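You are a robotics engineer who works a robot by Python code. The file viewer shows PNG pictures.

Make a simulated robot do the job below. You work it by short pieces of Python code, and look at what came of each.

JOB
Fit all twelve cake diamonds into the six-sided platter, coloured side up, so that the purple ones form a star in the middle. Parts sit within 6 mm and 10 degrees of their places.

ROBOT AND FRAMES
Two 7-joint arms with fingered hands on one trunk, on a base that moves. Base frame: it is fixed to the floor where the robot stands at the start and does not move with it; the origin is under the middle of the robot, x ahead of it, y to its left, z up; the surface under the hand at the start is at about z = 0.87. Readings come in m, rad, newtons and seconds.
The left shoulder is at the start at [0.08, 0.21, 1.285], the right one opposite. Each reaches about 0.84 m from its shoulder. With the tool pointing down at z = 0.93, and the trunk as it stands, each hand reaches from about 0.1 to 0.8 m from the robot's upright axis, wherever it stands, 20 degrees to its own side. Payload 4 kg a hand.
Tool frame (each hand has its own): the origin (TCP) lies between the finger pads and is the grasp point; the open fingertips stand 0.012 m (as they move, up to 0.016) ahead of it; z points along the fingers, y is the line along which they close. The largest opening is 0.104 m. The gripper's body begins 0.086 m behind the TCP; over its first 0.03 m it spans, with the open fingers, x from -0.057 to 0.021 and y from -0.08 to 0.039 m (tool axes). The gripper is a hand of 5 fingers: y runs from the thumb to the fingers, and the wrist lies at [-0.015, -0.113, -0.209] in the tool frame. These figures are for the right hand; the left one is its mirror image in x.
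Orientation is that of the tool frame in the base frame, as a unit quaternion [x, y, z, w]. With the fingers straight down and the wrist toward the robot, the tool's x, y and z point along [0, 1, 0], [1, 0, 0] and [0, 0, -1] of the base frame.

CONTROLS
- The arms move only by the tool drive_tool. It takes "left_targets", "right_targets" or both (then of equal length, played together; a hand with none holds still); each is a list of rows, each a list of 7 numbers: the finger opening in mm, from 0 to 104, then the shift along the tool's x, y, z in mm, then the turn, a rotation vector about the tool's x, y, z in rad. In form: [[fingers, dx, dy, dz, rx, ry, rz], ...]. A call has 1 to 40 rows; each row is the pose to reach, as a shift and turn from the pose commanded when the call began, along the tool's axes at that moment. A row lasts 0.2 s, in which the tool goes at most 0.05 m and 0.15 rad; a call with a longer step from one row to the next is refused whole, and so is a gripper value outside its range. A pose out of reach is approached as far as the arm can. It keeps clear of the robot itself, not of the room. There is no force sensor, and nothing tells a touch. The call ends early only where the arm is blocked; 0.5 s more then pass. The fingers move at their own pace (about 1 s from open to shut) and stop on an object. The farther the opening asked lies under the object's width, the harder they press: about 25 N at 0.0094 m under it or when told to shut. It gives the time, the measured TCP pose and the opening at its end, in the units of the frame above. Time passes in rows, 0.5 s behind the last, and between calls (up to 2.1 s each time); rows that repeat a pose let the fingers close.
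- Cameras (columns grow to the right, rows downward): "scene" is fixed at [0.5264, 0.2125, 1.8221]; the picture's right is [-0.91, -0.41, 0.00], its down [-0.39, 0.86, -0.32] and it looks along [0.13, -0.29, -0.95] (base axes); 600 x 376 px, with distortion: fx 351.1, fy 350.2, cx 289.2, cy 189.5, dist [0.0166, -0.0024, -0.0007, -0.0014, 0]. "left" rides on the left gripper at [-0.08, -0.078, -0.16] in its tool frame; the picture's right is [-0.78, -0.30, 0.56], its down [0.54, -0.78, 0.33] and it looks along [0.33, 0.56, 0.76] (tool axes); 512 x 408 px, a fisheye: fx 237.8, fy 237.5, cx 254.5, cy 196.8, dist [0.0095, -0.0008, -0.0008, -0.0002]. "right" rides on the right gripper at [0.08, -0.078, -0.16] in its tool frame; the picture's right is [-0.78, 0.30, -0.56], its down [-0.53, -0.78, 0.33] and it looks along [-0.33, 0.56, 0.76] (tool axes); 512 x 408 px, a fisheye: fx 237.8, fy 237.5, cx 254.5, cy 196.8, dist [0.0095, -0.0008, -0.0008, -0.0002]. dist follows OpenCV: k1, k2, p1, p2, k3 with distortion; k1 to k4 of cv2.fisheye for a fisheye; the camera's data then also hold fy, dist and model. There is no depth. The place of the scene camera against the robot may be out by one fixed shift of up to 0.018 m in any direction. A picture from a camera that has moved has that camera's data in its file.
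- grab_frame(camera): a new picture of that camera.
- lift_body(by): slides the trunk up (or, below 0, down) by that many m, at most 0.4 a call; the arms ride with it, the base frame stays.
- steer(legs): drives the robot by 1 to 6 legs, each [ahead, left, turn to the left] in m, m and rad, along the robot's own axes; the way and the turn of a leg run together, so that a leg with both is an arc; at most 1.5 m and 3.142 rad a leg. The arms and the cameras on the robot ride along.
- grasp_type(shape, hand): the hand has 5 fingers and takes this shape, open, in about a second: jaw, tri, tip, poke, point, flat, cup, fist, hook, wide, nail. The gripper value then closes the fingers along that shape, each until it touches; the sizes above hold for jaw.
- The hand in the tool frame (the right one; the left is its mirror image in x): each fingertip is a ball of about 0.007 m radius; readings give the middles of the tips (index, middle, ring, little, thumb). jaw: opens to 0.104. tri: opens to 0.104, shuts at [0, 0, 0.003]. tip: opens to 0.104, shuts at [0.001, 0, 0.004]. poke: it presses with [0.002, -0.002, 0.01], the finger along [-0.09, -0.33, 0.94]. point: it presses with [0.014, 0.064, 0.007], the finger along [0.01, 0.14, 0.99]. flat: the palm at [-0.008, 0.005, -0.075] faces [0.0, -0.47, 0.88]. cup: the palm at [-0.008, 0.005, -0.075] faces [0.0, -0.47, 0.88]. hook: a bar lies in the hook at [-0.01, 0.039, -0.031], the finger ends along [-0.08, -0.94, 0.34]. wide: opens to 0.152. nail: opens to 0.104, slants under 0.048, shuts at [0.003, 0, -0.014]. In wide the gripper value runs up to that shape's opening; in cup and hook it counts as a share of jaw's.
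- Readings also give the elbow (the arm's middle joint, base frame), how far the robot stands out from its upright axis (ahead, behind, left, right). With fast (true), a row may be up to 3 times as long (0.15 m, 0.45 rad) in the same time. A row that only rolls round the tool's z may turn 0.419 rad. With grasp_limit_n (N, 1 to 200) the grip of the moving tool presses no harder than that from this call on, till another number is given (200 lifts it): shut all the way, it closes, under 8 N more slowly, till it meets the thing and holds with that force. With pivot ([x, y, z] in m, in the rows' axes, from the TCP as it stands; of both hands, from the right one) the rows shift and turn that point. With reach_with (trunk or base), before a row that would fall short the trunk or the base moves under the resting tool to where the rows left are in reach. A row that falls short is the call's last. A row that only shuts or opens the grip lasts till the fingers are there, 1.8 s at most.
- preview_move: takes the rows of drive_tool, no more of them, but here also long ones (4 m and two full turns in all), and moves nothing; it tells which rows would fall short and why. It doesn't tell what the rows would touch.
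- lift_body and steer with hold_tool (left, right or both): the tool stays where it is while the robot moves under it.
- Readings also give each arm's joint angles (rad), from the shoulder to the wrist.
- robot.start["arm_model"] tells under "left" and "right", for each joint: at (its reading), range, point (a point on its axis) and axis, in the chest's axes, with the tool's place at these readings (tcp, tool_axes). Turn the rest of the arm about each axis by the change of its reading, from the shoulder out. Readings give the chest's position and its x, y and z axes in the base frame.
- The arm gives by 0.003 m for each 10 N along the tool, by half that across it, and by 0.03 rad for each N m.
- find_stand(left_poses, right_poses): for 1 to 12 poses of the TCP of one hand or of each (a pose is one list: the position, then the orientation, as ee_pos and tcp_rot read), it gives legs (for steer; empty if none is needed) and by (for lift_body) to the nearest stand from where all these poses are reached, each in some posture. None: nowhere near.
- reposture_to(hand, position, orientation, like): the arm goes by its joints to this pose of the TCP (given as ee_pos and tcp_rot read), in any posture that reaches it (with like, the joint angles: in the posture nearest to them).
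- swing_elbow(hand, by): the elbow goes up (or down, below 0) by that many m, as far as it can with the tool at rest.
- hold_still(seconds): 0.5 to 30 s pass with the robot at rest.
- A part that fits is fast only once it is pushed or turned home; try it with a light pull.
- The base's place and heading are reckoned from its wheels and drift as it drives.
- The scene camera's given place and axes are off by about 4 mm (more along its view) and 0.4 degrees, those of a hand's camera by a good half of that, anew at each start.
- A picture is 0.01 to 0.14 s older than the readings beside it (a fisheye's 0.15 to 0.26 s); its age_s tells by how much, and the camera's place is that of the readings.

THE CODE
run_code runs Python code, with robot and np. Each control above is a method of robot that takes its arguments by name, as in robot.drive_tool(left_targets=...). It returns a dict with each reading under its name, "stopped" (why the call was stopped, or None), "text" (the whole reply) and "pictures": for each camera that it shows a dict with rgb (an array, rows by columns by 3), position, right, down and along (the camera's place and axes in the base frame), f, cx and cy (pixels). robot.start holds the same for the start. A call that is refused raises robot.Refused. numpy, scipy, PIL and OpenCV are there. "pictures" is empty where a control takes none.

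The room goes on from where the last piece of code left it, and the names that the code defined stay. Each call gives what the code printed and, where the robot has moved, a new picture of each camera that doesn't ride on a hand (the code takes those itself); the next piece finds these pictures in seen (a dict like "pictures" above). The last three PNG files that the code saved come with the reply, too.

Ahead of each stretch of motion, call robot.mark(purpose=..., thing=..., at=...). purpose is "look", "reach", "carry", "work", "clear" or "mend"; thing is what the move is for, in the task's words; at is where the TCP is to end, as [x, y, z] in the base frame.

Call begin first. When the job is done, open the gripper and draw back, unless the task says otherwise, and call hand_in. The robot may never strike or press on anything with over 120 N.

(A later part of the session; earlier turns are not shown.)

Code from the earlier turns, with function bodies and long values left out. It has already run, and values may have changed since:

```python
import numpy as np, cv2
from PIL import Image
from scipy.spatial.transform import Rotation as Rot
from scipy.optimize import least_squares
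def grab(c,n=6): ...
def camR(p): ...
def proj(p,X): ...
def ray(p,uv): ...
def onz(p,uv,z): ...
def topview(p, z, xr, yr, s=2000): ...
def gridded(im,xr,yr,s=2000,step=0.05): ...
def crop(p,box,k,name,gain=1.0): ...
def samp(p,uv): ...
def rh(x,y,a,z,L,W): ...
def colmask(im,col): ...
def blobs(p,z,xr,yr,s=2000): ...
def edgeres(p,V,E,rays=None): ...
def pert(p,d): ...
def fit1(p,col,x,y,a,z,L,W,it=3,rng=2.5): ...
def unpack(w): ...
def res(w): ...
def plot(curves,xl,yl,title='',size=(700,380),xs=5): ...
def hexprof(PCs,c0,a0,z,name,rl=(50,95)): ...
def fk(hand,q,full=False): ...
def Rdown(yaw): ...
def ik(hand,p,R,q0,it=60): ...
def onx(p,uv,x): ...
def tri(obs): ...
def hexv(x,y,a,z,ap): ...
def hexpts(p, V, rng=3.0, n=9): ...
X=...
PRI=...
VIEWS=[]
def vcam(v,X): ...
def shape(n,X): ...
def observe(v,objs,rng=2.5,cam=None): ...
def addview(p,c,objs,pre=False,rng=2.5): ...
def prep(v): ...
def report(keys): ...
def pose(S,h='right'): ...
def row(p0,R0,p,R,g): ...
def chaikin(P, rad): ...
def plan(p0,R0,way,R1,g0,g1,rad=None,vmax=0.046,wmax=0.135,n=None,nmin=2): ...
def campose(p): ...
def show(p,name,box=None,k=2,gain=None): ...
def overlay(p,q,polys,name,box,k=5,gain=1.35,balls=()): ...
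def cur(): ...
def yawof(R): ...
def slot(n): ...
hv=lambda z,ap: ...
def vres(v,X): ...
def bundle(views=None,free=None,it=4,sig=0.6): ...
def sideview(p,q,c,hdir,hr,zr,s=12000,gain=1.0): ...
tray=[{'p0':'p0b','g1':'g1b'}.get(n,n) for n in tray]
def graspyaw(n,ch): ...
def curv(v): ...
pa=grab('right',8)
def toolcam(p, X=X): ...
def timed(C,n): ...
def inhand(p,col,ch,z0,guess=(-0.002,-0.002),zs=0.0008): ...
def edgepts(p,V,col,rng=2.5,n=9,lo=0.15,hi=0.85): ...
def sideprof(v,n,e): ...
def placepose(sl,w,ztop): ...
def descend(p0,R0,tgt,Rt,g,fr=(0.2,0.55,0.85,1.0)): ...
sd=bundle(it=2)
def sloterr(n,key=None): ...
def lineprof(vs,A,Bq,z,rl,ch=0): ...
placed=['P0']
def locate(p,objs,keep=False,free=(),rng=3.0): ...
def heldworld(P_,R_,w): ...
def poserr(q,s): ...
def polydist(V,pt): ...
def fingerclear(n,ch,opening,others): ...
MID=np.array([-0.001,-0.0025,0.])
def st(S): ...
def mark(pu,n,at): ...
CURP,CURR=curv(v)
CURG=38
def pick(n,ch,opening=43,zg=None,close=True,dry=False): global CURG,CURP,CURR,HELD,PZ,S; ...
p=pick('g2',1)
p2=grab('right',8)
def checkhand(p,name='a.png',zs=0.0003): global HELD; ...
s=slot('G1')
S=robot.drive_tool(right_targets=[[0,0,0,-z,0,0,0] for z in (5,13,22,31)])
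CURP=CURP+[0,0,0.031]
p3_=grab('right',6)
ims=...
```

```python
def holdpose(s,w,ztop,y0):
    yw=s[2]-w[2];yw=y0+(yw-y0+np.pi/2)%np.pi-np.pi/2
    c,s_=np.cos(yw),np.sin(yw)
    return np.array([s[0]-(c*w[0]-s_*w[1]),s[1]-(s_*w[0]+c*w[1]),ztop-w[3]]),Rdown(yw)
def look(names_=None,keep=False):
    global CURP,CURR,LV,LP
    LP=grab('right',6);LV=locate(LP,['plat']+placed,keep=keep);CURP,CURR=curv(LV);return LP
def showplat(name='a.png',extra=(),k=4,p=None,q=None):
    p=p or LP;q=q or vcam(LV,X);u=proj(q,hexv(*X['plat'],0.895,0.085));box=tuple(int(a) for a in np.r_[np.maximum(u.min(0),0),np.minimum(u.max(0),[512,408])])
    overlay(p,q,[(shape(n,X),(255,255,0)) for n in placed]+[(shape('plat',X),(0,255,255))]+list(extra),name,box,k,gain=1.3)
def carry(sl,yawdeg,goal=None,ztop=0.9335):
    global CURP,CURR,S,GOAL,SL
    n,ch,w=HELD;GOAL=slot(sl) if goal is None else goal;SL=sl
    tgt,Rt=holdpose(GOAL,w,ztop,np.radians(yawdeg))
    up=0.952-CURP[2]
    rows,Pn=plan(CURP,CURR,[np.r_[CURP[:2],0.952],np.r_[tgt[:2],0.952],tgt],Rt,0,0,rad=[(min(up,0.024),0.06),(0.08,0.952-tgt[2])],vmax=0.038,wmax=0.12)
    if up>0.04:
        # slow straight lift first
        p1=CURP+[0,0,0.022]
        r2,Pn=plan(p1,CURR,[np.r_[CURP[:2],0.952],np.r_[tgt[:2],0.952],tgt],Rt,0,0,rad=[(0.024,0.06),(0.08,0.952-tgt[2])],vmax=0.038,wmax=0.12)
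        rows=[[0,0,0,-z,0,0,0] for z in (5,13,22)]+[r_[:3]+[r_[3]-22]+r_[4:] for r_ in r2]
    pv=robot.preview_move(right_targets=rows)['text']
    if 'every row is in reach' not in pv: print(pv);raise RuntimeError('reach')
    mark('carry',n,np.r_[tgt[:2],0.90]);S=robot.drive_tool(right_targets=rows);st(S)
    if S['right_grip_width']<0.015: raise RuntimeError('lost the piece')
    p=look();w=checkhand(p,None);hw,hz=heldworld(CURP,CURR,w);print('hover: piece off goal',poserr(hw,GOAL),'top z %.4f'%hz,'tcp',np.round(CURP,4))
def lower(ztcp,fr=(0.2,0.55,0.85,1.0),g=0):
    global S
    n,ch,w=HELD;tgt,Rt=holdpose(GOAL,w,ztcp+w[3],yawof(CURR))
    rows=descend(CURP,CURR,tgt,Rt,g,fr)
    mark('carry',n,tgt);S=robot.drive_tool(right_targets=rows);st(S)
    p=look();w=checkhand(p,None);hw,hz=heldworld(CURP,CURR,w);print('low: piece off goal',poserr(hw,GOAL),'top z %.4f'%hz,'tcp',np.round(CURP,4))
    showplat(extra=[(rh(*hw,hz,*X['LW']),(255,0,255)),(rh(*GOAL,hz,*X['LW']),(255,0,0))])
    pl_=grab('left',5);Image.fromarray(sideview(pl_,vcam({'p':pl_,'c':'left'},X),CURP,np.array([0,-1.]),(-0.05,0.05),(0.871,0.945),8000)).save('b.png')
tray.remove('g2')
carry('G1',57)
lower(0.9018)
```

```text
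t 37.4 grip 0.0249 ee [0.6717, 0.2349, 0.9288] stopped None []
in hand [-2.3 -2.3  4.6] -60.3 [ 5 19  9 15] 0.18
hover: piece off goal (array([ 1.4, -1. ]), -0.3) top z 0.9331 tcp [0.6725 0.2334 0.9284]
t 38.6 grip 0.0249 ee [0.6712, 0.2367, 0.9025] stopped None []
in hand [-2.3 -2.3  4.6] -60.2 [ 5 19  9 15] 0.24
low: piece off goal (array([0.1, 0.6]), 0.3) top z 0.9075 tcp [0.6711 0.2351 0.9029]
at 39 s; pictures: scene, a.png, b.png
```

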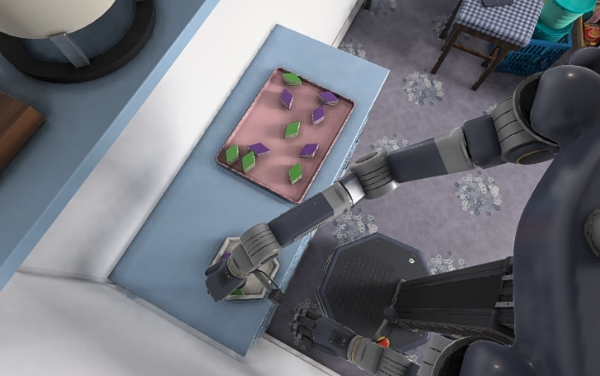

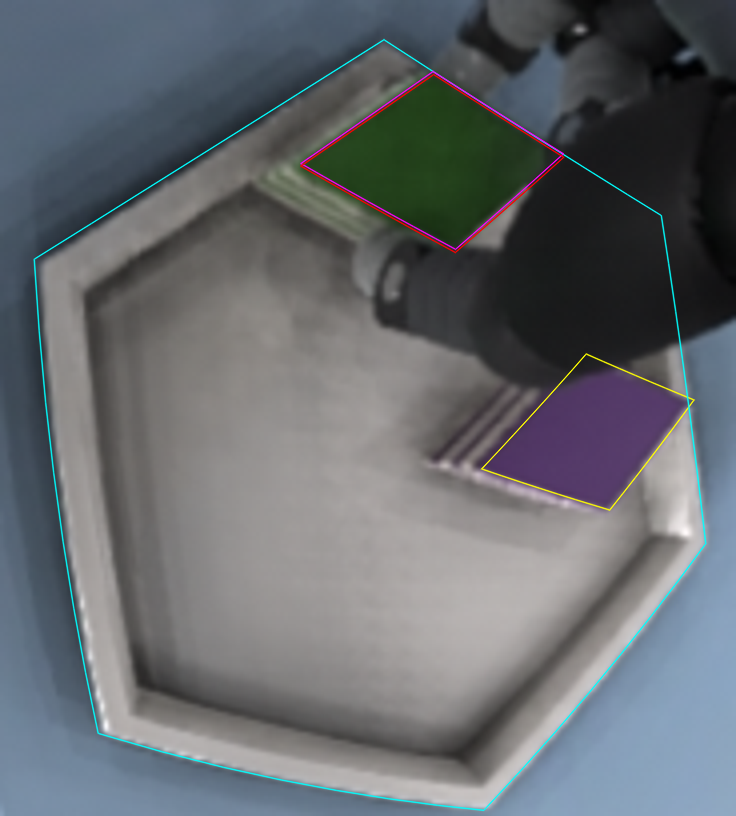

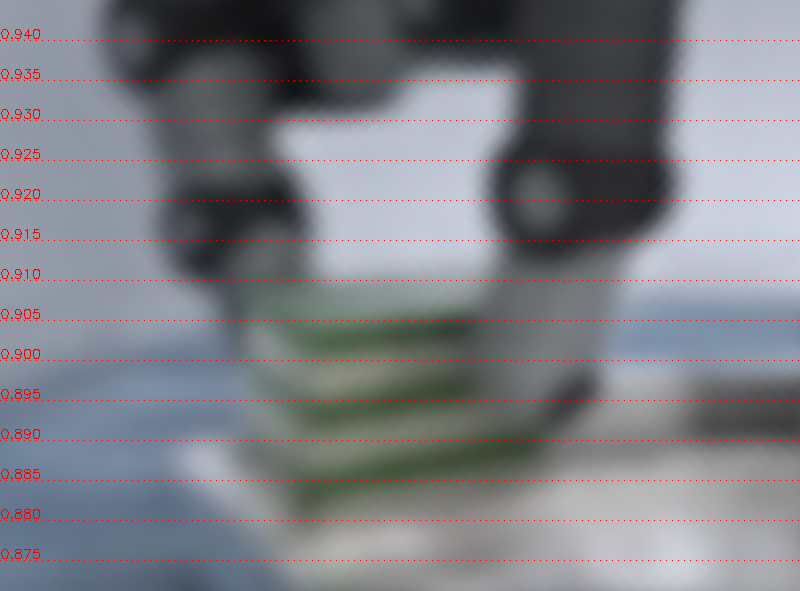

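```python
def release(ztcp=None,correct=False,opening=39,up=0.929):
    global S,CURG,sd
    n,ch,w=HELD;rows=[];tgt,Rt=CURP.copy(),CURR
    if correct: tgt,Rt=holdpose(GOAL,w,CURP[2]+w[3],yawof(CURR))
    if ztcp: tgt[2]=ztcp
    if correct or ztcp: rows+=[row(CURP,CURR,tgt,Rt,0)]
    rows.append(row(CURP,CURR,tgt,Rt,opening))
    h=max(up-tgt[2],0.014)
    rows+=[row(CURP,CURR,tgt+[0,0,h*f],Rt,opening) for f in (0.25,0.7,1)]
    mark('clear',n,tgt+[0,0,h]);S=robot.drive_tool(right_targets=rows);st(S);CURG=opening
    X[SL]=GOAL.copy();placed.append(SL);survey()
def survey(extra_free=()):
    global CURP,CURR,LV,LP,sd
    LP=grab('right',8)
    LV=locate(LP,['plat']+placed,free=placed+list(extra_free),rng=3.5);CURP,CURR=curv(LV)
    rs=vres(LV,X)
    for n in placed: print(n,sloterr(n),np.bincount([e[0] for e in LV['o'].get(n,[])],minlength=4),round(float(np.sqrt(np.mean(rs[n]**2))),2) if n in rs else None)
    print('view corr',np.round(X[LV['id']],4),'plat rms',round(float(np.sqrt(np.mean(rs['plat']**2))),2),len(rs['plat']))
    showplat(k=5)
# weak priors hold partly hidden pieces where they were last seen
_bundle=bundle
def bundle(views=None,free=None,it=4,sig=0.6):
    if free:
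        for k in free:
            if k[0] in 'PG': PRI[k]=(X[k].copy(),[.0015,.0015,.05])
    return _bundle(views,free,it,sig)
release(0.9015)
```

```text
t 40.8 grip 0.039 ee [0.6695, 0.2359, 0.9282] stopped None []
P0 (array([-1.4, -2. ]), 1.8) [4 6 9 9] 0.29
G1 (array([-1. ,  0.7]), 0.5) [9 9 9 9] 0.62
view corr [-0.0009 -0.0002 -0.0017  0.0002  0.0014 -0.0004] plat rms 0.22 30
at 41 s; pictures: scene, a.png
```

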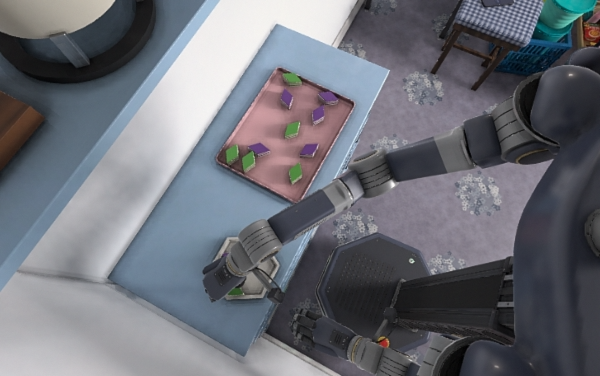

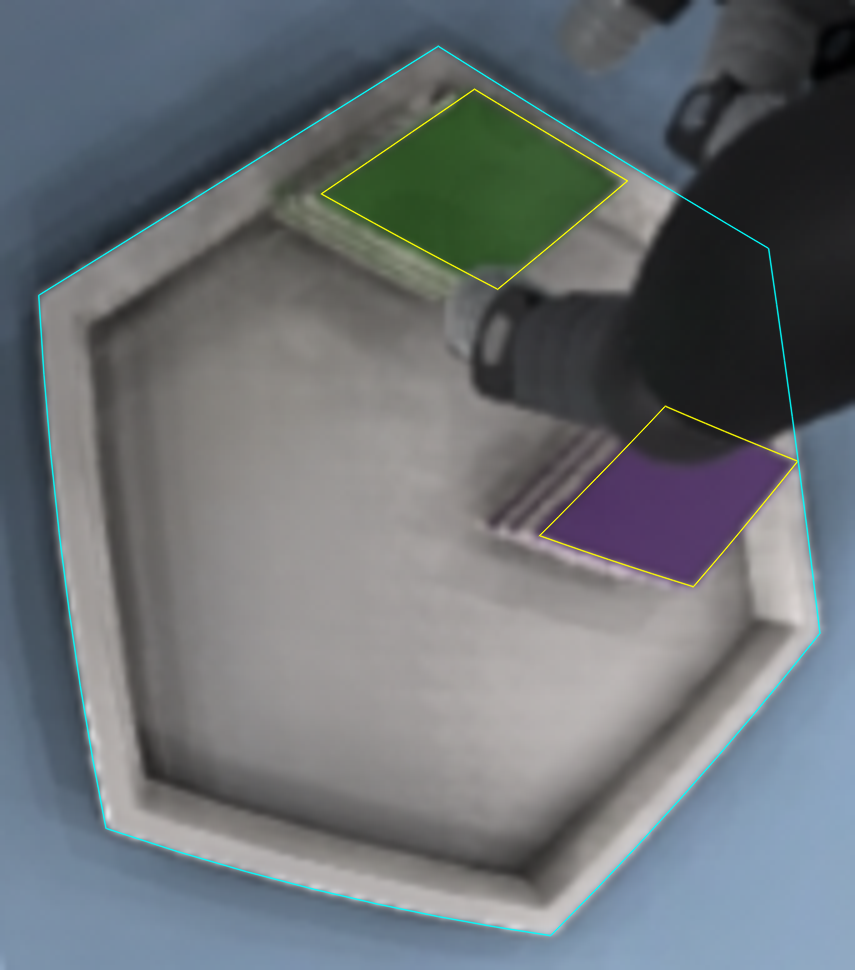

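```python
def slotclear(sl,yawdeg,others,opening=39):
    s=slot(sl);yw=X['plat'][2]+np.radians(yawdeg);d=np.array([np.cos(yw),np.sin(yw)]);out=[]
    for sg in (1,-1):
        out.append(min((round(min(polydist(shape(o,X) if o in placed else rh(*slot(o),0.9,*X['LW']),s[:2]+sg*d*(r_/1e3)) for r_ in (22,opening/2+7.5+4))-8,1),o) for o in others))
    return out
seq=[('G0',0),('P3',60),('G3',0),('G4',60),('G5',0),('G2',0)];done=list(placed)
for sl,yw in seq: print(sl,slotclear(sl,yw,done));done.append(sl)
p=pick('g1b',1,opening=41);print(S['right_fingertips'])
```

```text
G0 [(23.6, 'P0'), (6.0, 'P0')]
P3 [(14.5, 'G1'), (41.8, 'P0')]
G3 [(4.5, 'P3'), (21.7, 'P3')]
G4 [(11.9, 'P0'), (25.0, 'G3')]
G5 [(21.2, 'P0'), (2.3, 'P0')]
G2 [(4.5, 'P3'), (21.7, 'P3')]
t 45.6 grip 0.0279 ee [0.7927, -0.0947, 0.8986] stopped None []
at pick: off by [ 3.2 -0.3  3.4] 0.0
in hand [ 0.3 -3.4  2.7] -60.3 [ 4 18  8  8] 0.39
[[-0.0006, 0.0237, 0.0046], [-0.009, -0.0035, -0.0514], [-0.0254, -0.0075, -0.0601], [-0.0357, -0.0069, -0.0656], [-0.0005, -0.0211, 0.0033]]
at 46 s; pictures: scene, a.png
```

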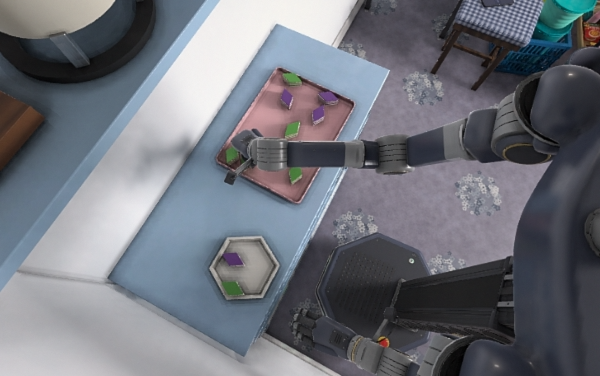

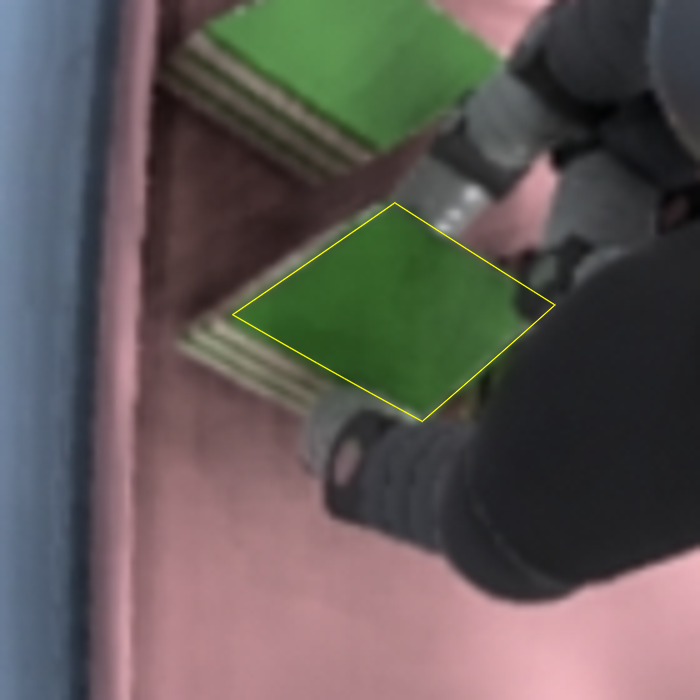

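```python
print(campose(p)[0],CURP)
cp,cR=campose(p);CH=[(cp+np.array(S['right_ee_pos']))/2,cR.copy()];HIST=[];G=np.zeros(6);G0_=CH[0].copy()
def applyG(G,P_,R_):
    Rg=Rot.from_rotvec(G[3:]).as_matrix();return G0_+Rg@(P_-G0_)+G[:3],Rg@R_
def cmd(): return applyG(G,*CH)
def record(S):
    global G
    cp,cR=cur();ep,eR=pose(S);HIST.append((CH[0].copy(),CH[1].copy(),0.6*cp+0.4*ep,cR))
    def f(g):
        out=[]
        for a,b,c,d in HIST:
            P_,R_=applyG(g,a,b);out.append(np.r_[(P_-c)/0.001,Rot.from_matrix(R_@d.T).as_rotvec()/0.004])
        return np.concatenate(out)
    G=least_squares(f,G,x_scale=1e-3).x
def drive(rows,**k):
    global S
    S=robot.drive_tool(right_targets=rows,**k);r_=rows[-1]
    CH[0]=CH[0]+CH[1]@np.array(r_[1:4])/1e3;CH[1]=CH[1]@Rot.from_rotvec(r_[4:]).as_matrix()
    record(S);st(S);print('   cmd',np.round(cmd()[0],4),'meas-cmd',np.round((HIST[-1][2]-cmd()[0])*1e3,1),'tilt',np.round(cmd()[1][:2,2],4));return S
record(S)
mark('mend','g1b',CH[0]-[0,0,0.004])
dn=[0.8,-1.0,4.0,0,0,0]
drive([[37,0,0,0,0,0,0],[37]+dn,[37]+dn,[0]+dn],grasp_limit_n=5)
p=grab('right',6);PZ=X['zt'][0]-(HIST[-1][2][2]+cmd()[0][2])/2;print(PZ,S['right_fingertips']);checkhand(p)
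```

```text
[ 0.79500834 -0.09539718  0.89896377] [ 0.79617398 -0.09514874  0.89716383]
t 48.1 grip 0.0296 ee [0.7937, -0.0948, 0.8943] stopped None []
   cmd [ 0.7941 -0.094   0.8948] meas-cmd [ 0.5 -0.1 -0. ] tilt [-0.0005  0.0014]
0.0066807138770305086 [[-0.0001, 0.0208, 0.0041], [-0.0079, -0.0039, -0.0515], [-0.0242, -0.0073, -0.0599], [-0.0362, -0.0075, -0.0659], [0.0004, -0.023, 0.0023]]
in hand [-1.1 -4.   6.4] -59.1 [ 5 17  8 12] 0.42
at 48 s; pictures: scene, a.png
```

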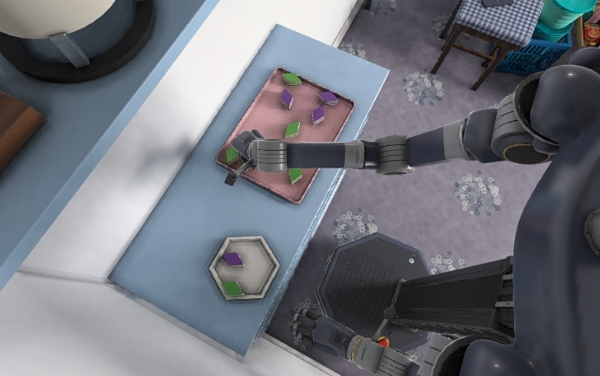

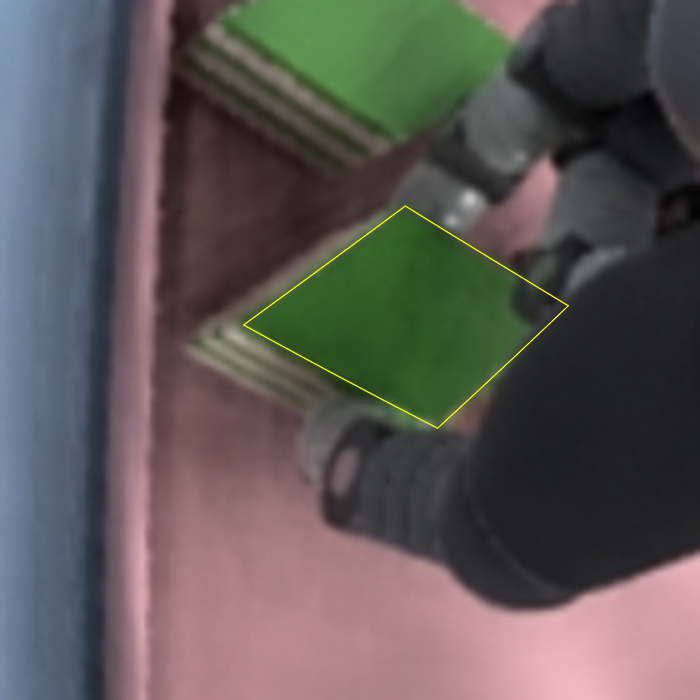

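```python
HP=(0,[.0008,.0008,.0004]+[.0012]*3)
def fused():
    return 0.55*HIST[-1][2]+0.45*cmd()[0]
def fgrab(n=6):
    p=grab('right',n);cp,cR=campose(p);p['position']=p['position']+fused()-cp;return p
def look():
    global CURP,CURR,LV,LP
    LP=fgrab();LV=locate(LP,['plat']+placed);CURP,CURR=curv(LV);return LP
def safe(rows):
    pv=robot.preview_move(right_targets=rows)['text']
    if 'every row is in reach' not in pv: print(pv);raise RuntimeError('reach')
def pick(n,ch,opening=43,zg=None,close=True,mid=None):
    global CURG,HELD,PZ
    zg=zg or X['zt'][0]-0.006;P_,R_=cmd()
    Rt=Rdown(graspyaw(n,ch));tgt=np.r_[X[n][:2],zg]-Rt@(MID if mid is None else mid)
    rows,Pn=plan(P_,R_,[np.r_[P_[:2],0.95],np.r_[tgt[:2],0.95],tgt+[0,0,0.006]],Rt,CURG,opening,rad=[(0.95-P_[2],0.08),(0.07,0.02)],vmax=0.046,wmax=0.145)
    rows.append(row(P_,R_,tgt,Rt,opening))
    if close: rows+=[rows[-1],[0]+rows[-1][1:]]
    safe(rows);mark('reach',n,tgt);drive(rows,grasp_limit_n=5);CURG=0 if close else opening
    p=fgrab();PZ=X['zt'][0]-fused()[2]
    if close:
        HELD=(n,ch,np.array([-0.002,-0.002,0,0]));checkhand(p,'c.png');print(S['right_fingertips'][0::4])
    return p
def carry(sl,yawdeg,goal=None,ztop=0.9335):
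    global GOAL,SL
    n,ch,w=HELD;GOAL=slot(sl) if goal is None else goal;SL=sl;P_,R_=cmd()
    if n in tray: tray.remove(n)
    tgt,Rt=holdpose(GOAL,w,ztop,np.radians(yawdeg))
    p1=P_+[0,0,0.022]
    r2,Pn=plan(p1,R_,[np.r_[P_[:2],0.952],np.r_[tgt[:2],0.952],tgt],Rt,0,0,rad=[(0.024,0.06),(0.08,0.952-tgt[2])],vmax=0.040,wmax=0.125)
    d1=np.array(row(P_,R_,p1,R_,0))
    rows=[list(d1*f) for f in (0.23,0.6)]+[list(np.array(r_)+d1) for r_ in r2]
    safe(rows);mark('carry',n,np.r_[tgt[:2],0.90]);drive(rows)
    if S['right_grip_width']<0.015: raise RuntimeError('lost the piece')
    p=look();w=checkhand(p,None);hw,hz=heldworld(CURP,CURR,w);print('hover: piece off goal',poserr(hw,GOAL),'top z %.4f'%hz,'tcp',np.round(CURP,4))
def corrected(ztcp):
    # commanded pose that brings the held piece onto GOAL, from the last look
    n,ch,w=HELD;tgt,Rt=holdpose(GOAL,w,ztcp+w[3],yawof(CURR));P_,R_=cmd()
    return P_+tgt-CURP,Rdown(yawof(R_)+yawof(Rt)-yawof(CURR))
def lowlook():
    p=look();w=checkhand(p,None);hw,hz=heldworld(CURP,CURR,w);print('low: piece off goal',poserr(hw,GOAL),'top z %.4f'%hz,'tcp',np.round(CURP,4))
    showplat(extra=[(rh(*hw,hz,*X['LW']),(255,0,255)),(rh(*GOAL,hz,*X['LW']),(255,0,0))])
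    pl_=grab('left',5);Image.fromarray(sideview(pl_,vcam({'p':pl_,'c':'left'},X),CURP,np.array([0,-1.]),(-0.05,0.05),(0.871,0.945),8000)).save('b.png')
    return hw
def lower(ztcp,fr=(0.2,0.55,0.85,1.0)):
    tgt,Rt=corrected(ztcp);mark('carry',HELD[0],tgt);drive(descend(*cmd(),tgt,Rt,0,fr));return lowlook()
def release(ztcp=None,correct=False,opening=39,up=0.929):
    global CURG
    n,ch,w=HELD;rows=[];P_,R_=cmd();tgt,Rt=P_.copy(),R_
    if correct: tgt,Rt=corrected(ztcp or CURP[2])
    elif ztcp: tgt[2]+=ztcp-CURP[2]
    if correct or ztcp: rows+=[row(P_,R_,tgt,Rt,0)]*(2 if correct else 1)
    rows.append(row(P_,R_,tgt,Rt,opening))
    h=max(up-tgt[2],0.012)
    rows+=[row(P_,R_,tgt+[0,0,h*f],Rt,opening) for f in (0.25,0.7,1)]
    mark('clear',n,tgt+[0,0,h]);drive(rows);CURG=opening
    X[SL]=GOAL.copy();placed.append(SL);survey()
def survey(extra_free=()):
    global CURP,CURR,LV,LP
    LP=fgrab(8)
    LV=locate(LP,['plat']+placed,free=placed+list(extra_free),rng=3.0);CURP,CURR=curv(LV)
    rs=vres(LV,X)
    for n in placed: print(n,sloterr(n),np.bincount([e[0] for e in LV['o'].get(n,[])],minlength=4),round(float(np.sqrt(np.mean(rs[n]**2))),2) if n in rs else None)
    print('view corr',np.round(X[LV['id']],4),'plat rms',round(float(np.sqrt(np.mean(rs['plat']**2))),2) if 'plat' in rs else None,len(rs.get('plat',[])))
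    showplat(k=5)
carry('G0',-3)
lower(0.9012)
```

```text
t 51.3 grip 0.0296 ee [0.7218, 0.2044, 0.9237] stopped None []
   cmd [0.7235 0.203  0.9263] meas-cmd [-0.5  1.1 -0.7] tilt [-0.     -0.0017]
in hand [-0.3 -4.7  5.2] -60.5 [ 6 16  7 14] 0.37
hover: piece off goal (array([ 2.2, -0.4]), -1.6) top z 0.9321 tcp [0.7249 0.2027 0.9269]
t 52.4 grip 0.0296 ee [0.7206, 0.2033, 0.9011] stopped None []
   cmd [0.7213 0.2038 0.9007] meas-cmd [-0.4  1.   0.2] tilt [0.0011 0.0004]
in hand [-0.2 -4.8  5.6] -60.6 [ 5 16  7 12] 0.38
low: piece off goal (array([0.7, 0.2]), -0.1) top z 0.9076 tcp [0.7232 0.2034 0.9019]
at 52 s; pictures: scene, a.png, b.png
```

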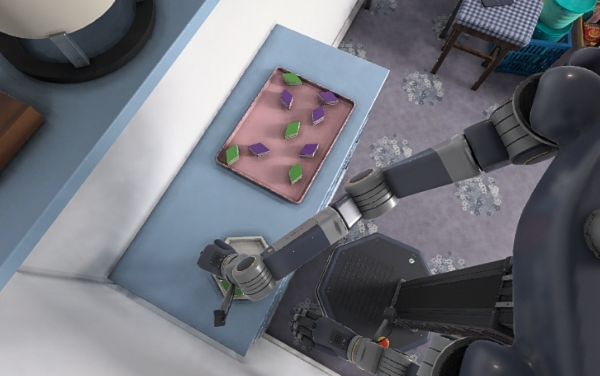

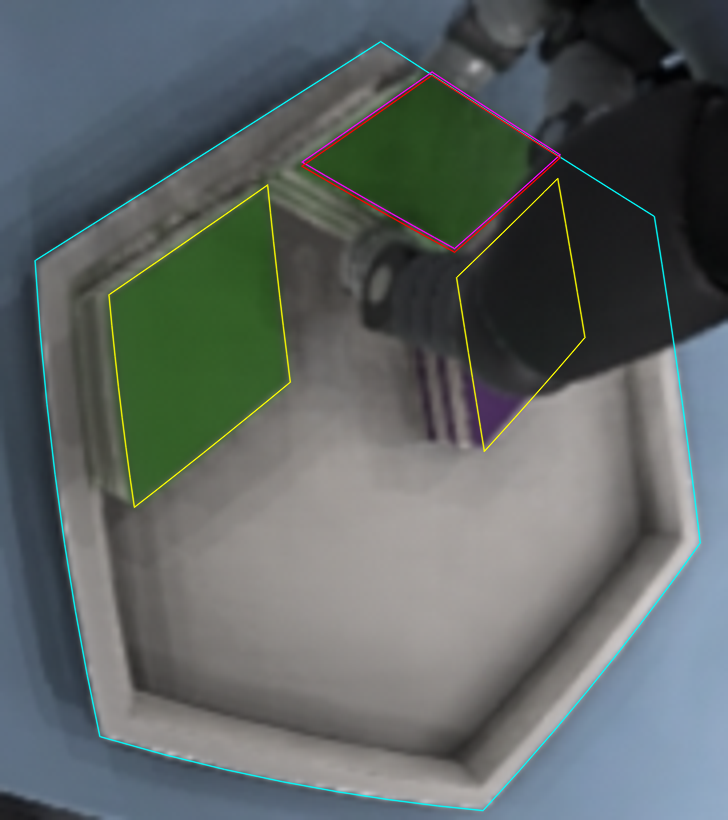

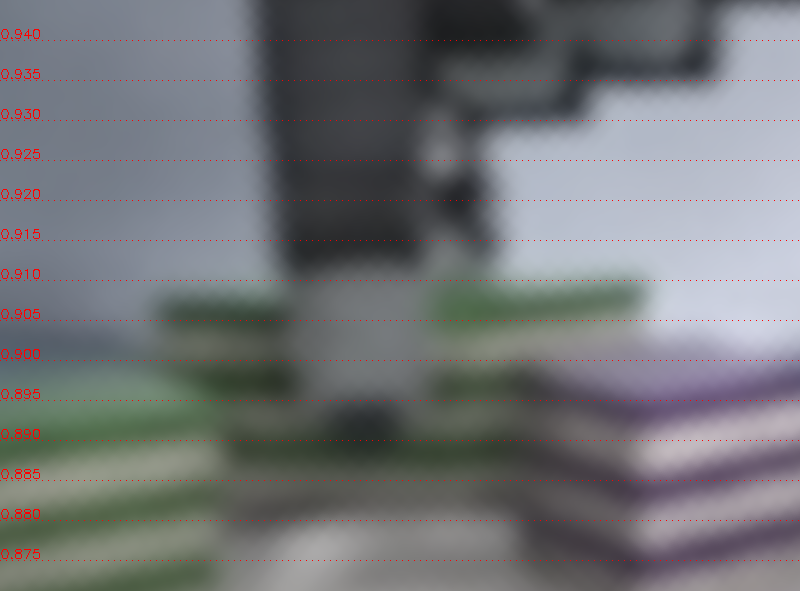

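```python
release()
ps=grab('scene',6)
print(fingerclear('p0b',1,43,tray))
```

```text
t 54.3 grip 0.0387 ee [0.7207, 0.2038, 0.9278] stopped None []
   cmd [0.7213 0.2039 0.9287] meas-cmd [ 0.2  0.1 -0.9] tilt [0.0023 0.0003]
P0 (array([-1.3, -1.6]), 1.4) [5 4 5 4] 0.58
G1 (array([-1.1,  0.7]), 0.3) [9 9 9 9] 0.15
G0 (array([-0.4,  1.6]), 0.1) [9 9 9 9] 0.65
view corr [ 0.0017 -0.0007  0.0003 -0.0007 -0.0011  0.0004] plat rms 0.19 29
(75, [(30.1, 'g0'), (45.9, 'g4')])
at 54 s; pictures: scene, a.png
```

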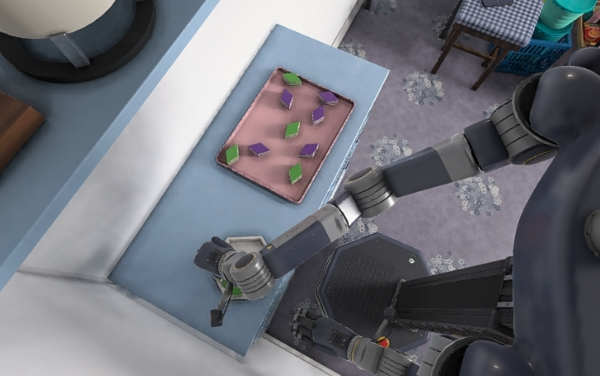

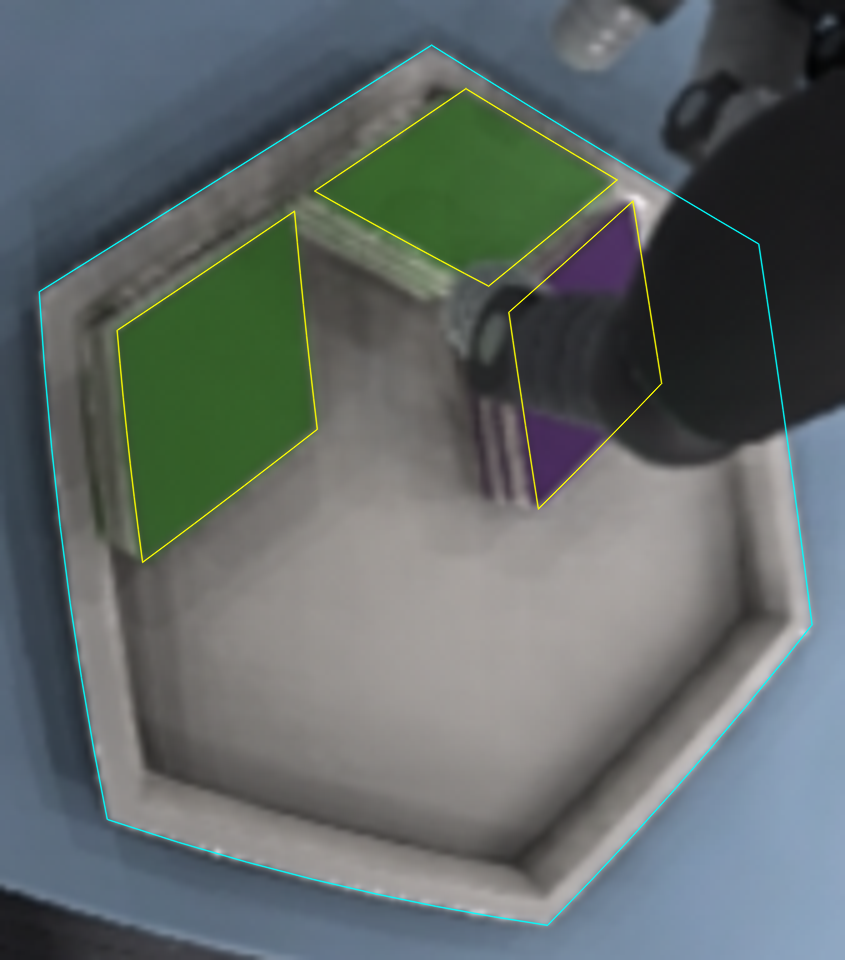

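```python
def scenecheck(objs,n=8,update=False):
    ps=grab('scene',n);v=addview(ps,'scene',objs,rng=2.0);VIEWS.pop();old={k:X[k].copy() for k in objs}
    ks=[k for k in objs if k in v['o']]
    bundle([v],free=ks,it=3);observe(v,objs,2.0);bundle([v],free=ks,it=2)
    for k in ks: print(k,poserr(X[k],old[k]) if k[0].islower() else sloterr(k),len(v['o'].get(k,[])),end='; ')
    print()
    if not update:
        for k in objs: X[k]=old[k]
    return ps
scenecheck(tray)
p=pick('p0b',1)
```

```text
g0 (array([-0. , -0.4]), 0.9) 31; g3 (array([-0.3, -0.7]), -0.1) 32; g4 (array([-0. , -0.2]), 1.1) 29; g5 (array([ 0.2, -0.1]), 2.7) 19; p0b (array([ 0.8, -0.9]), -1.3) 27; p2 (array([-1.3,  9. ]), 2.5) 13; p3 (array([ 0.3, -0.4]), -2.1) 23; p4 (array([ 0.2, -0.1]), -0.3) 16; p5 (array([1.6, 0.3]), 1.7) 20; 
t 59.6 grip 0.0284 ee [0.7808, -0.1378, 0.8961] stopped None []
   cmd [ 0.7797 -0.1381  0.8954] meas-cmd [0.3 0.6 0.1] tilt [-0.0005  0.0002]
in hand [-1.8 -2.   5.9] -61.5 [ 6 19  9 15] 0.26
[[-0.0003, 0.021, 0.0039], [0.0, -0.0235, 0.0033]]
at 60 s; pictures: scene, c.png
```

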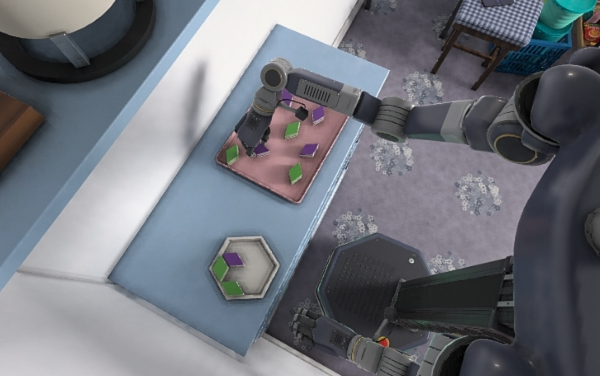

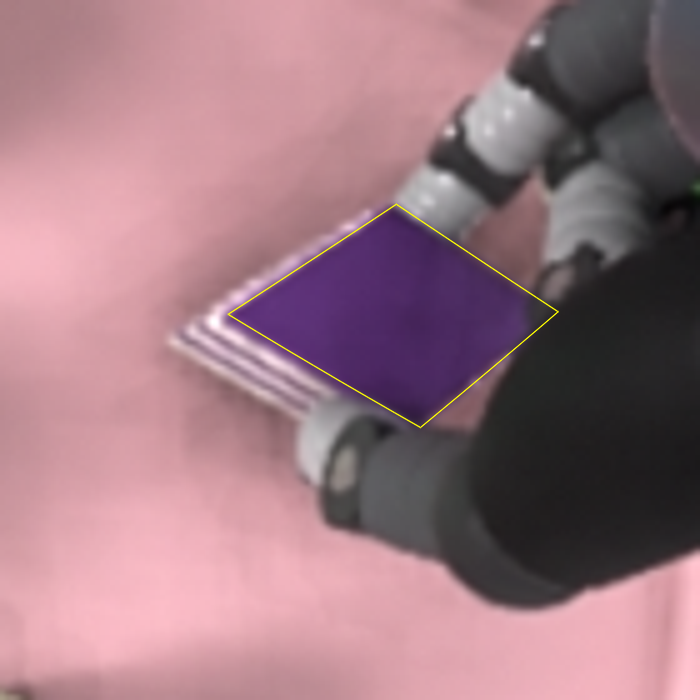

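```python
carry('P3',57)
hw=lower(0.8988)
```

```text
t 63.8 grip 0.0278 ee [0.632, 0.1758, 0.9273] stopped None []
   cmd [0.6331 0.1757 0.9277] meas-cmd [-0.3  0.   0.1] tilt [-0.0003 -0.0001]
in hand [-1.4 -2.5  5.5] -60.4 [ 6 19  9 15] 0.32
hover: piece off goal (array([1.4, 0. ]), 1.3) top z 0.9336 tcp [0.6339 0.1757 0.9281]
t 65.0 grip 0.0275 ee [0.631, 0.1757, 0.8982] stopped None []
   cmd [0.6319 0.1757 0.8984] meas-cmd [ 1.  -0.5 -0.2] tilt [0.0005 0.0001]
in hand [-1.8 -1.7  5.8] -62.1 [ 5 19 10 15] 0.27
low: piece off goal (array([ 0.3, -0.1]), -1.7) top z 0.9050 tcp [0.6338 0.1756 0.8992]
at 65 s; pictures: scene, a.png, b.png
```

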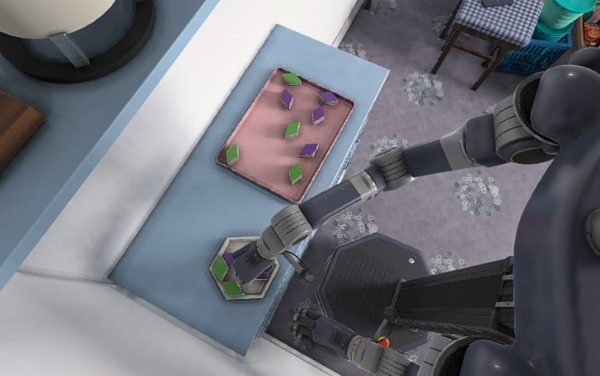

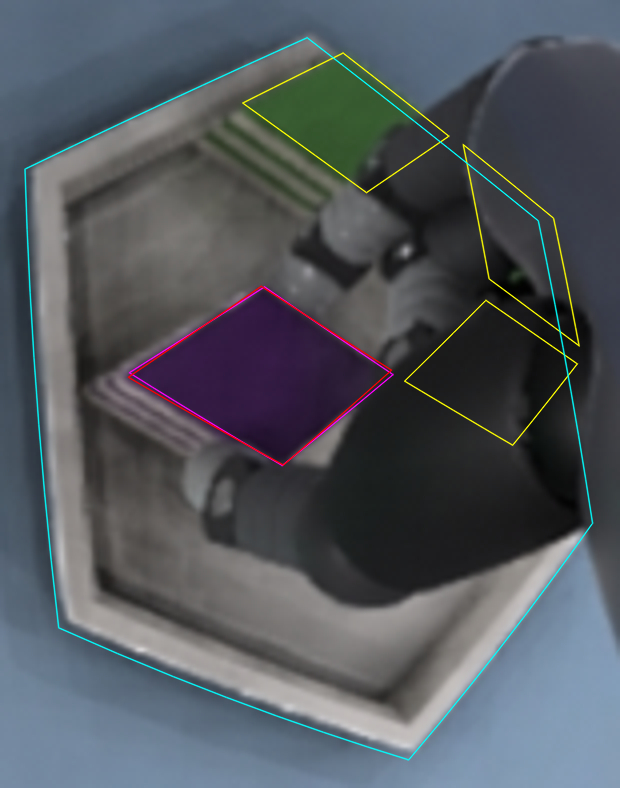

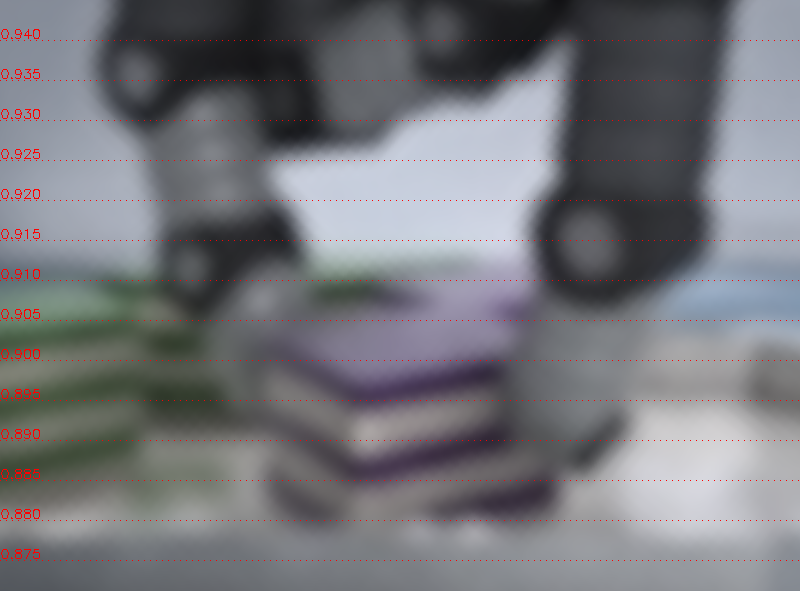

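```python
release(0.8986,correct=True)
```

```text
t 67.2 grip 0.0388 ee [0.6305, 0.176, 0.9284] stopped None []
   cmd [0.6315 0.1758 0.929 ] meas-cmd [-0.2  0.3 -0.2] tilt [0.0002 0.    ]
P0 (array([-1.3, -1.6]), 1.4) [0 0 0 0] None
G1 (array([-2.3,  0. ]), 0.1) [9 0 6 6] 0.3
G0 (array([-0.4,  1.6]), 0.1) [0 0 0 0] None
P3 (array([-1.3, -0.3]), -0.9) [9 9 9 9] 0.38
view corr [ 0.0003 -0.0004  0.0001 -0.0002 -0.0003 -0.0002] plat rms 0.12 16
at 67 s; pictures: scene, a.png
```

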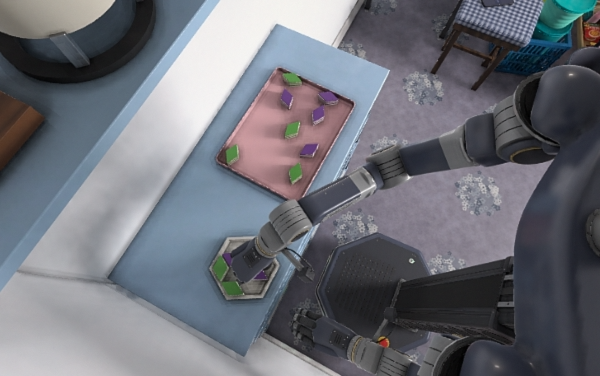

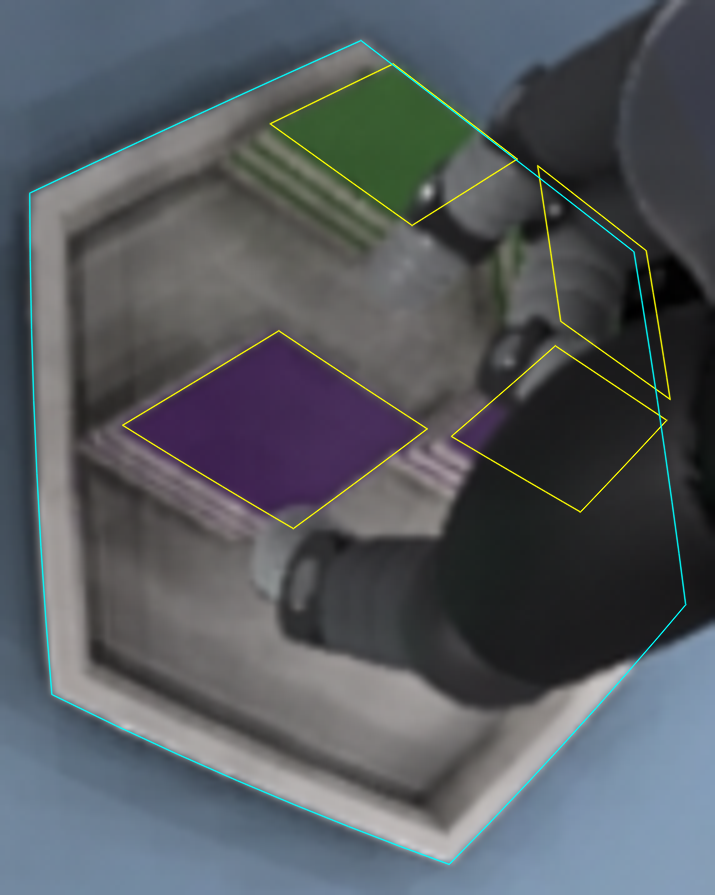

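```python
def edgepts(p,V,col,rng=2.5,n=9,lo=0.15,hi=0.85):
    cen=V.mean(0);out=[];cu=proj(p,cen);ts=np.arange(-rng-1.5,rng+2.51,0.1);Hh,Ww=p['rgb'].shape[:2]
    for e in range(len(V)):
        A,Bq=V[e],V[(e+1)%len(V)];fs=np.linspace(lo,hi,n)[:,None]
        vis=(p['position']-A)@np.cross(Bq-A,[0,0,1.])>0
        Q_=A+(Bq-A)*fs-[0,0,X['tl'][0]*vis]
        U=proj(p,Q_);T=proj(p,Q_+(Bq-A)*0.01)-U;T/=np.linalg.norm(T,axis=1)[:,None];Nn=np.c_[T[:,1],-T[:,0]]
        if Nn[n//2]@(U[n//2]-cu)<0: Nn=-Nn
        PR=samp(p,U[:,None,:]+ts[None,:,None]*Nn[:,None,:])
        for u,nn,pr in zip(U,Nn,PR):
            if p['model']=='fisheye' and np.hypot(u[0]-256,u[1]-204)>260: continue
            if not(4<u[0]<Ww-5 and 4<u[1]<Hh-5): continue
            c0=pr[:8].mean(0);nc=np.linalg.norm(c0)
            if not colmask(c0[None],col)[0]: continue
            if vis:
                k=(pr[:,2]-pr[:,1]*c0[2]/c0[1]) if col=='G' else (pr[:,1]-pr[:,2]*c0[1]/c0[2]);d=k;th=max(0.07*nc,5);mn=max(0.13*nc,9)
            else: d=np.linalg.norm(pr-c0,axis=1);th=max(0.17*nc,9);mn=max(0.3*nc,16)
            idx=np.nonzero(d>th)[0]
            if len(idx)==0 or idx[0]>len(d)-12 or idx[0]<6: continue
            i0=idx[0];i1=min(len(d),i0+20);dm=d[i0:i1].max()
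            if dm<mn: continue
            j=np.nonzero(d>=dm/2)[0][0]
            if j==0: continue
            out.append((e,u+(ts[j-1]+0.1*(dm/2-d[j-1])/(d[j]-d[j-1]))*nn))
    return out
def hexpts(p,V,rng=3.0,n=11):
    out=[];cen=V.mean(0);cu=proj(p,cen);ts=np.arange(-rng-1.5,rng+1.51,0.1)
    for e in range(6):
        A,Bq=V[e],V[(e+1)%6];m=(A+Bq)/2;nrm=(m-cen)/np.linalg.norm(m-cen);dv=p['position']-m
        if dv@nrm/dv[2]>(0.25 if np.linalg.norm(dv)<0.26 else 0): continue
        for f in np.linspace(.1,.9,n):
            u=proj(p,A+(Bq-A)*f);t=proj(p,A+(Bq-A)*(f+0.01))-u;t/=np.linalg.norm(t);nn=np.array([t[1],-t[0]])
            if nn@(u-cu)<0: nn=-nn
            if p['model']=='fisheye' and np.hypot(u[0]-256,u[1]-204)>255 or not(6<u[0]<p['rgb'].shape[1]-6 and 6<u[1]<p['rgb'].shape[0]-6): continue
            pr=samp(p,u+ts[:,None]*nn);o=pr[-1]
            if not(o[2]/(o[0]+1)>1.25 and o[1]/(o[0]+1)>1.1 and o[2]>35): continue
            d=pr[:,0];g=-(d[6:]-d[:-6]);g[:9]=0;g[-9:]=0;j=np.argmax(g)+3
            if g.max()<6: continue
            i=pr[max(0,j-18)]
            if i[2]/(i[0]+1)>1.15 or i[1]/(i[0]+1)>1.08: continue
            hi=d[max(0,j-20):j].max();lo=d[j:j+20].min();h=(hi+lo)/2
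            ks=[k for k in range(max(0,j-12),min(len(d)-1,j+12)) if d[k]>=h>d[k+1]]
            if not ks: continue
            k=ks[0];out.append((e,u+(ts[k]+0.1*(d[k]-h)/(d[k]-d[k+1]))*nn))
    return out
v=addview(LP,'right',['plat']+placed);PRI[v['id']]=HP
for k in placed: PRI.pop(k,None)
for k in placed: PRI[k]=(X[k].copy(),[.003,.003,.1])
for rep in range(2):
    for vv in VIEWS: observe(vv,vv['objs'],2.0)
    sd=_bundle(it=2)
report(['mr','ml','zt','zp','tl','LW','bias','rim','plat'])
for vv in VIEWS[5:]: print(vv['c'],np.round(X.get(vv.get('id'),0),4),{n:round(float(np.sqrt(np.mean(r**2))),2) for n,r in vres(vv,X).items()})
for n in placed: print(n,sloterr(n))
report(tray)
```

```text
mr [ 0.0032 -0.0015 -0.0019 -0.0021 -0.0014 -0.0022] [0.0009 0.0008 0.001  0.0014 0.0014 0.0013]
ml [-0.0006  0.0014  0.0023 -0.0003  0.0013  0.0022] [0.0011 0.001  0.0012 0.0018 0.0019 0.0017]
zt [0.9023] [0.0012]
zp [0.903] [0.0013]
tl [0.0039] [0.0002]
LW [0.064  0.0369] [0.0003 0.0002]
bias [-0.191  -0.4025 -0.2478] [0.0532 0.0402 0.0464]
rim [0.8897 0.0788] [0.0012 0.0002]
plat [0.6683 0.1717] -3.1 [0.7 0.7]
right [-0.0003  0.0003 -0.0003  0.0006 -0.0004  0.0001] {'g0': 0.29, 'g1': 0.25, 'g2': 0.2, 'g3': 0.21, 'g4': 0.1, 'p0': 0.13, 'p1': 0.15, 'p3': 0.34, 'plat': 0.31}
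scene 0 {'plat': 0.14}
right [-0.0004 -0.0002  0.0006  0.0001  0.     -0.0003] {'g0': 0.27, 'g1': 0.41, 'g2': 0.18, 'g3': 0.2, 'g4': 0.11, 'p0': 0.16, 'p1': 0.17, 'p3': 0.32, 'plat': 0.22}
right [ 0.0001  0.0003  0.0002  0.0001 -0.0001 -0.    ] {'plat': 0.13}
left [-0.      0.0001  0.      0.0003  0.0001  0.0003] {'plat': 0.28}
right [ 0.0011 -0.0005  0.0004  0.0003 -0.0006  0.0003] {'g0': 0.31, 'g1b': 0.51, 'g2': 0.17, 'g3': 0.18, 'g4': 0.13, 'g5': 0.33, 'p0b': 0.18, 'p1': 0.15, 'p2': 0.14, 'p3': 0.25, 'p4': 0.08}
right [-0.0006  0.0014  0.0004  0.0008  0.0003  0.0005] {'plat': 0.13}
right [-0.0002 -0.0013 -0.0005 -0.0014  0.0004 -0.0002] {'plat': 0.13, 'P0': 0.44}
left [-0.      0.0001 -0.      0.0003  0.0002  0.0003] {'plat': 0.33}
right [ 0.0002 -0.0003  0.     -0.0001 -0.0001 -0.0001] {'plat': 0.08, 'G1': 0.34, 'P3': 0.29}
P0 (array([ 0.1, -2.5]), 1.4)
G1 (array([-1.2,  0.9]), -0.5)
G0 (array([-0.1,  1.2]), 0.1)
P3 (array([-0.4, -0.1]), -1.1)
g0 [ 0.8432 -0.0952] -88.2 [0.8 0.8]
g3 [ 0.6555 -0.1177] -86.0 [0.7 0.7]
g4 [ 0.7198 -0.2382] 71.9 [0.7 0.7]
g5 [ 0.7923 -0.3974] -0.9 [0.9 0.9]
p2 [ 0.7785 -0.3277] -53.0 [0.8 0.8]
p3 [ 0.6486 -0.1983] 56.9 [0.7 0.7]
p4 [ 0.67   -0.3163] 86.6 [0.8 0.8]
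p5 [ 0.6654 -0.3819] 4.9 [0.9 0.9]
at 67 s; pictures: none, as the robot has not moved
```

```python
MID=np.array([-0.0015,-0.002,0.])
print(fingerclear('g4',1,43,tray))
p=pick('g4',1)
```

```text
(-48, [(34.1, 'p2'), (25.4, 'p3')])
t 72.6 grip 0.0289 ee [0.7208, -0.2385, 0.8957] stopped None []
   cmd [ 0.7221 -0.2387  0.896 ] meas-cmd [-0.4 -0.  -0.6] tilt [-0.      0.0006]
in hand [-1.  -4.2  6.5] -59.8 [ 0 19  9 11] 0.3
[[0.0004, 0.0209, 0.0041], [0.0005, -0.0229, 0.0026]]
at 73 s; pictures: scene, c.png
```

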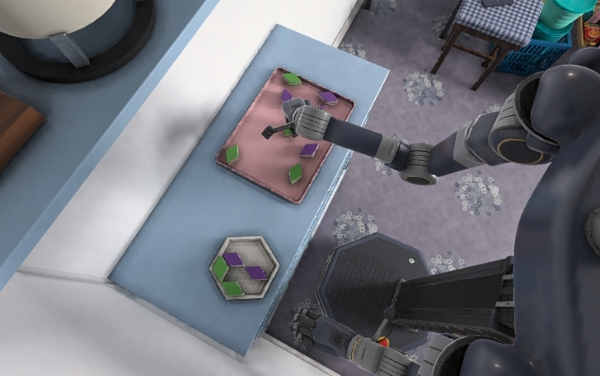

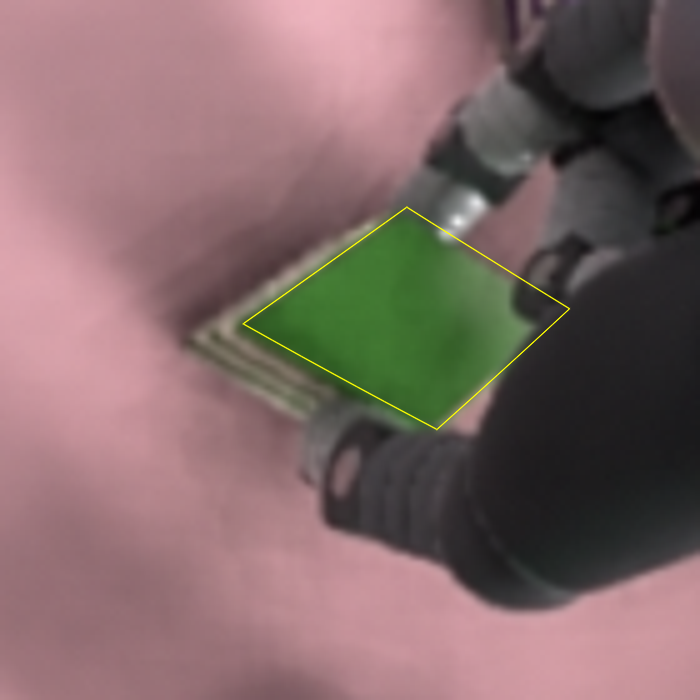

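```python
carry('G3',-3)
hw=lower(0.9030)
```

```text
t 76.3 grip 0.0285 ee [0.6147, 0.1494, 0.928] stopped None []
   cmd [0.6161 0.1487 0.9271] meas-cmd [0.1 0.2 0.9] tilt [-0.0002  0.0001]
in hand [-0.4 -4.9  5.1] -61.0 [ 4 17  8 12] 0.52
hover: piece off goal (array([ 3.7, -0.3]), -1.4) top z 0.9327 tcp [0.6193 0.149  0.9276]
t 77.5 grip 0.0285 ee [0.6127, 0.1489, 0.9032] stopped None []
   cmd [0.6123 0.149  0.9026] meas-cmd [ 0.1 -0.6  0.6] tilt [-0.0004 -0.0001]
in hand [-0.1 -5.2  4. ] -61.1 [ 6 17  8 14] 0.5
low: piece off goal (array([-0.9, -1.5]), -0.1) top z 0.9074 tcp [0.6142 0.1483 0.9034]
at 77 s; pictures: scene, a.png, b.png
```

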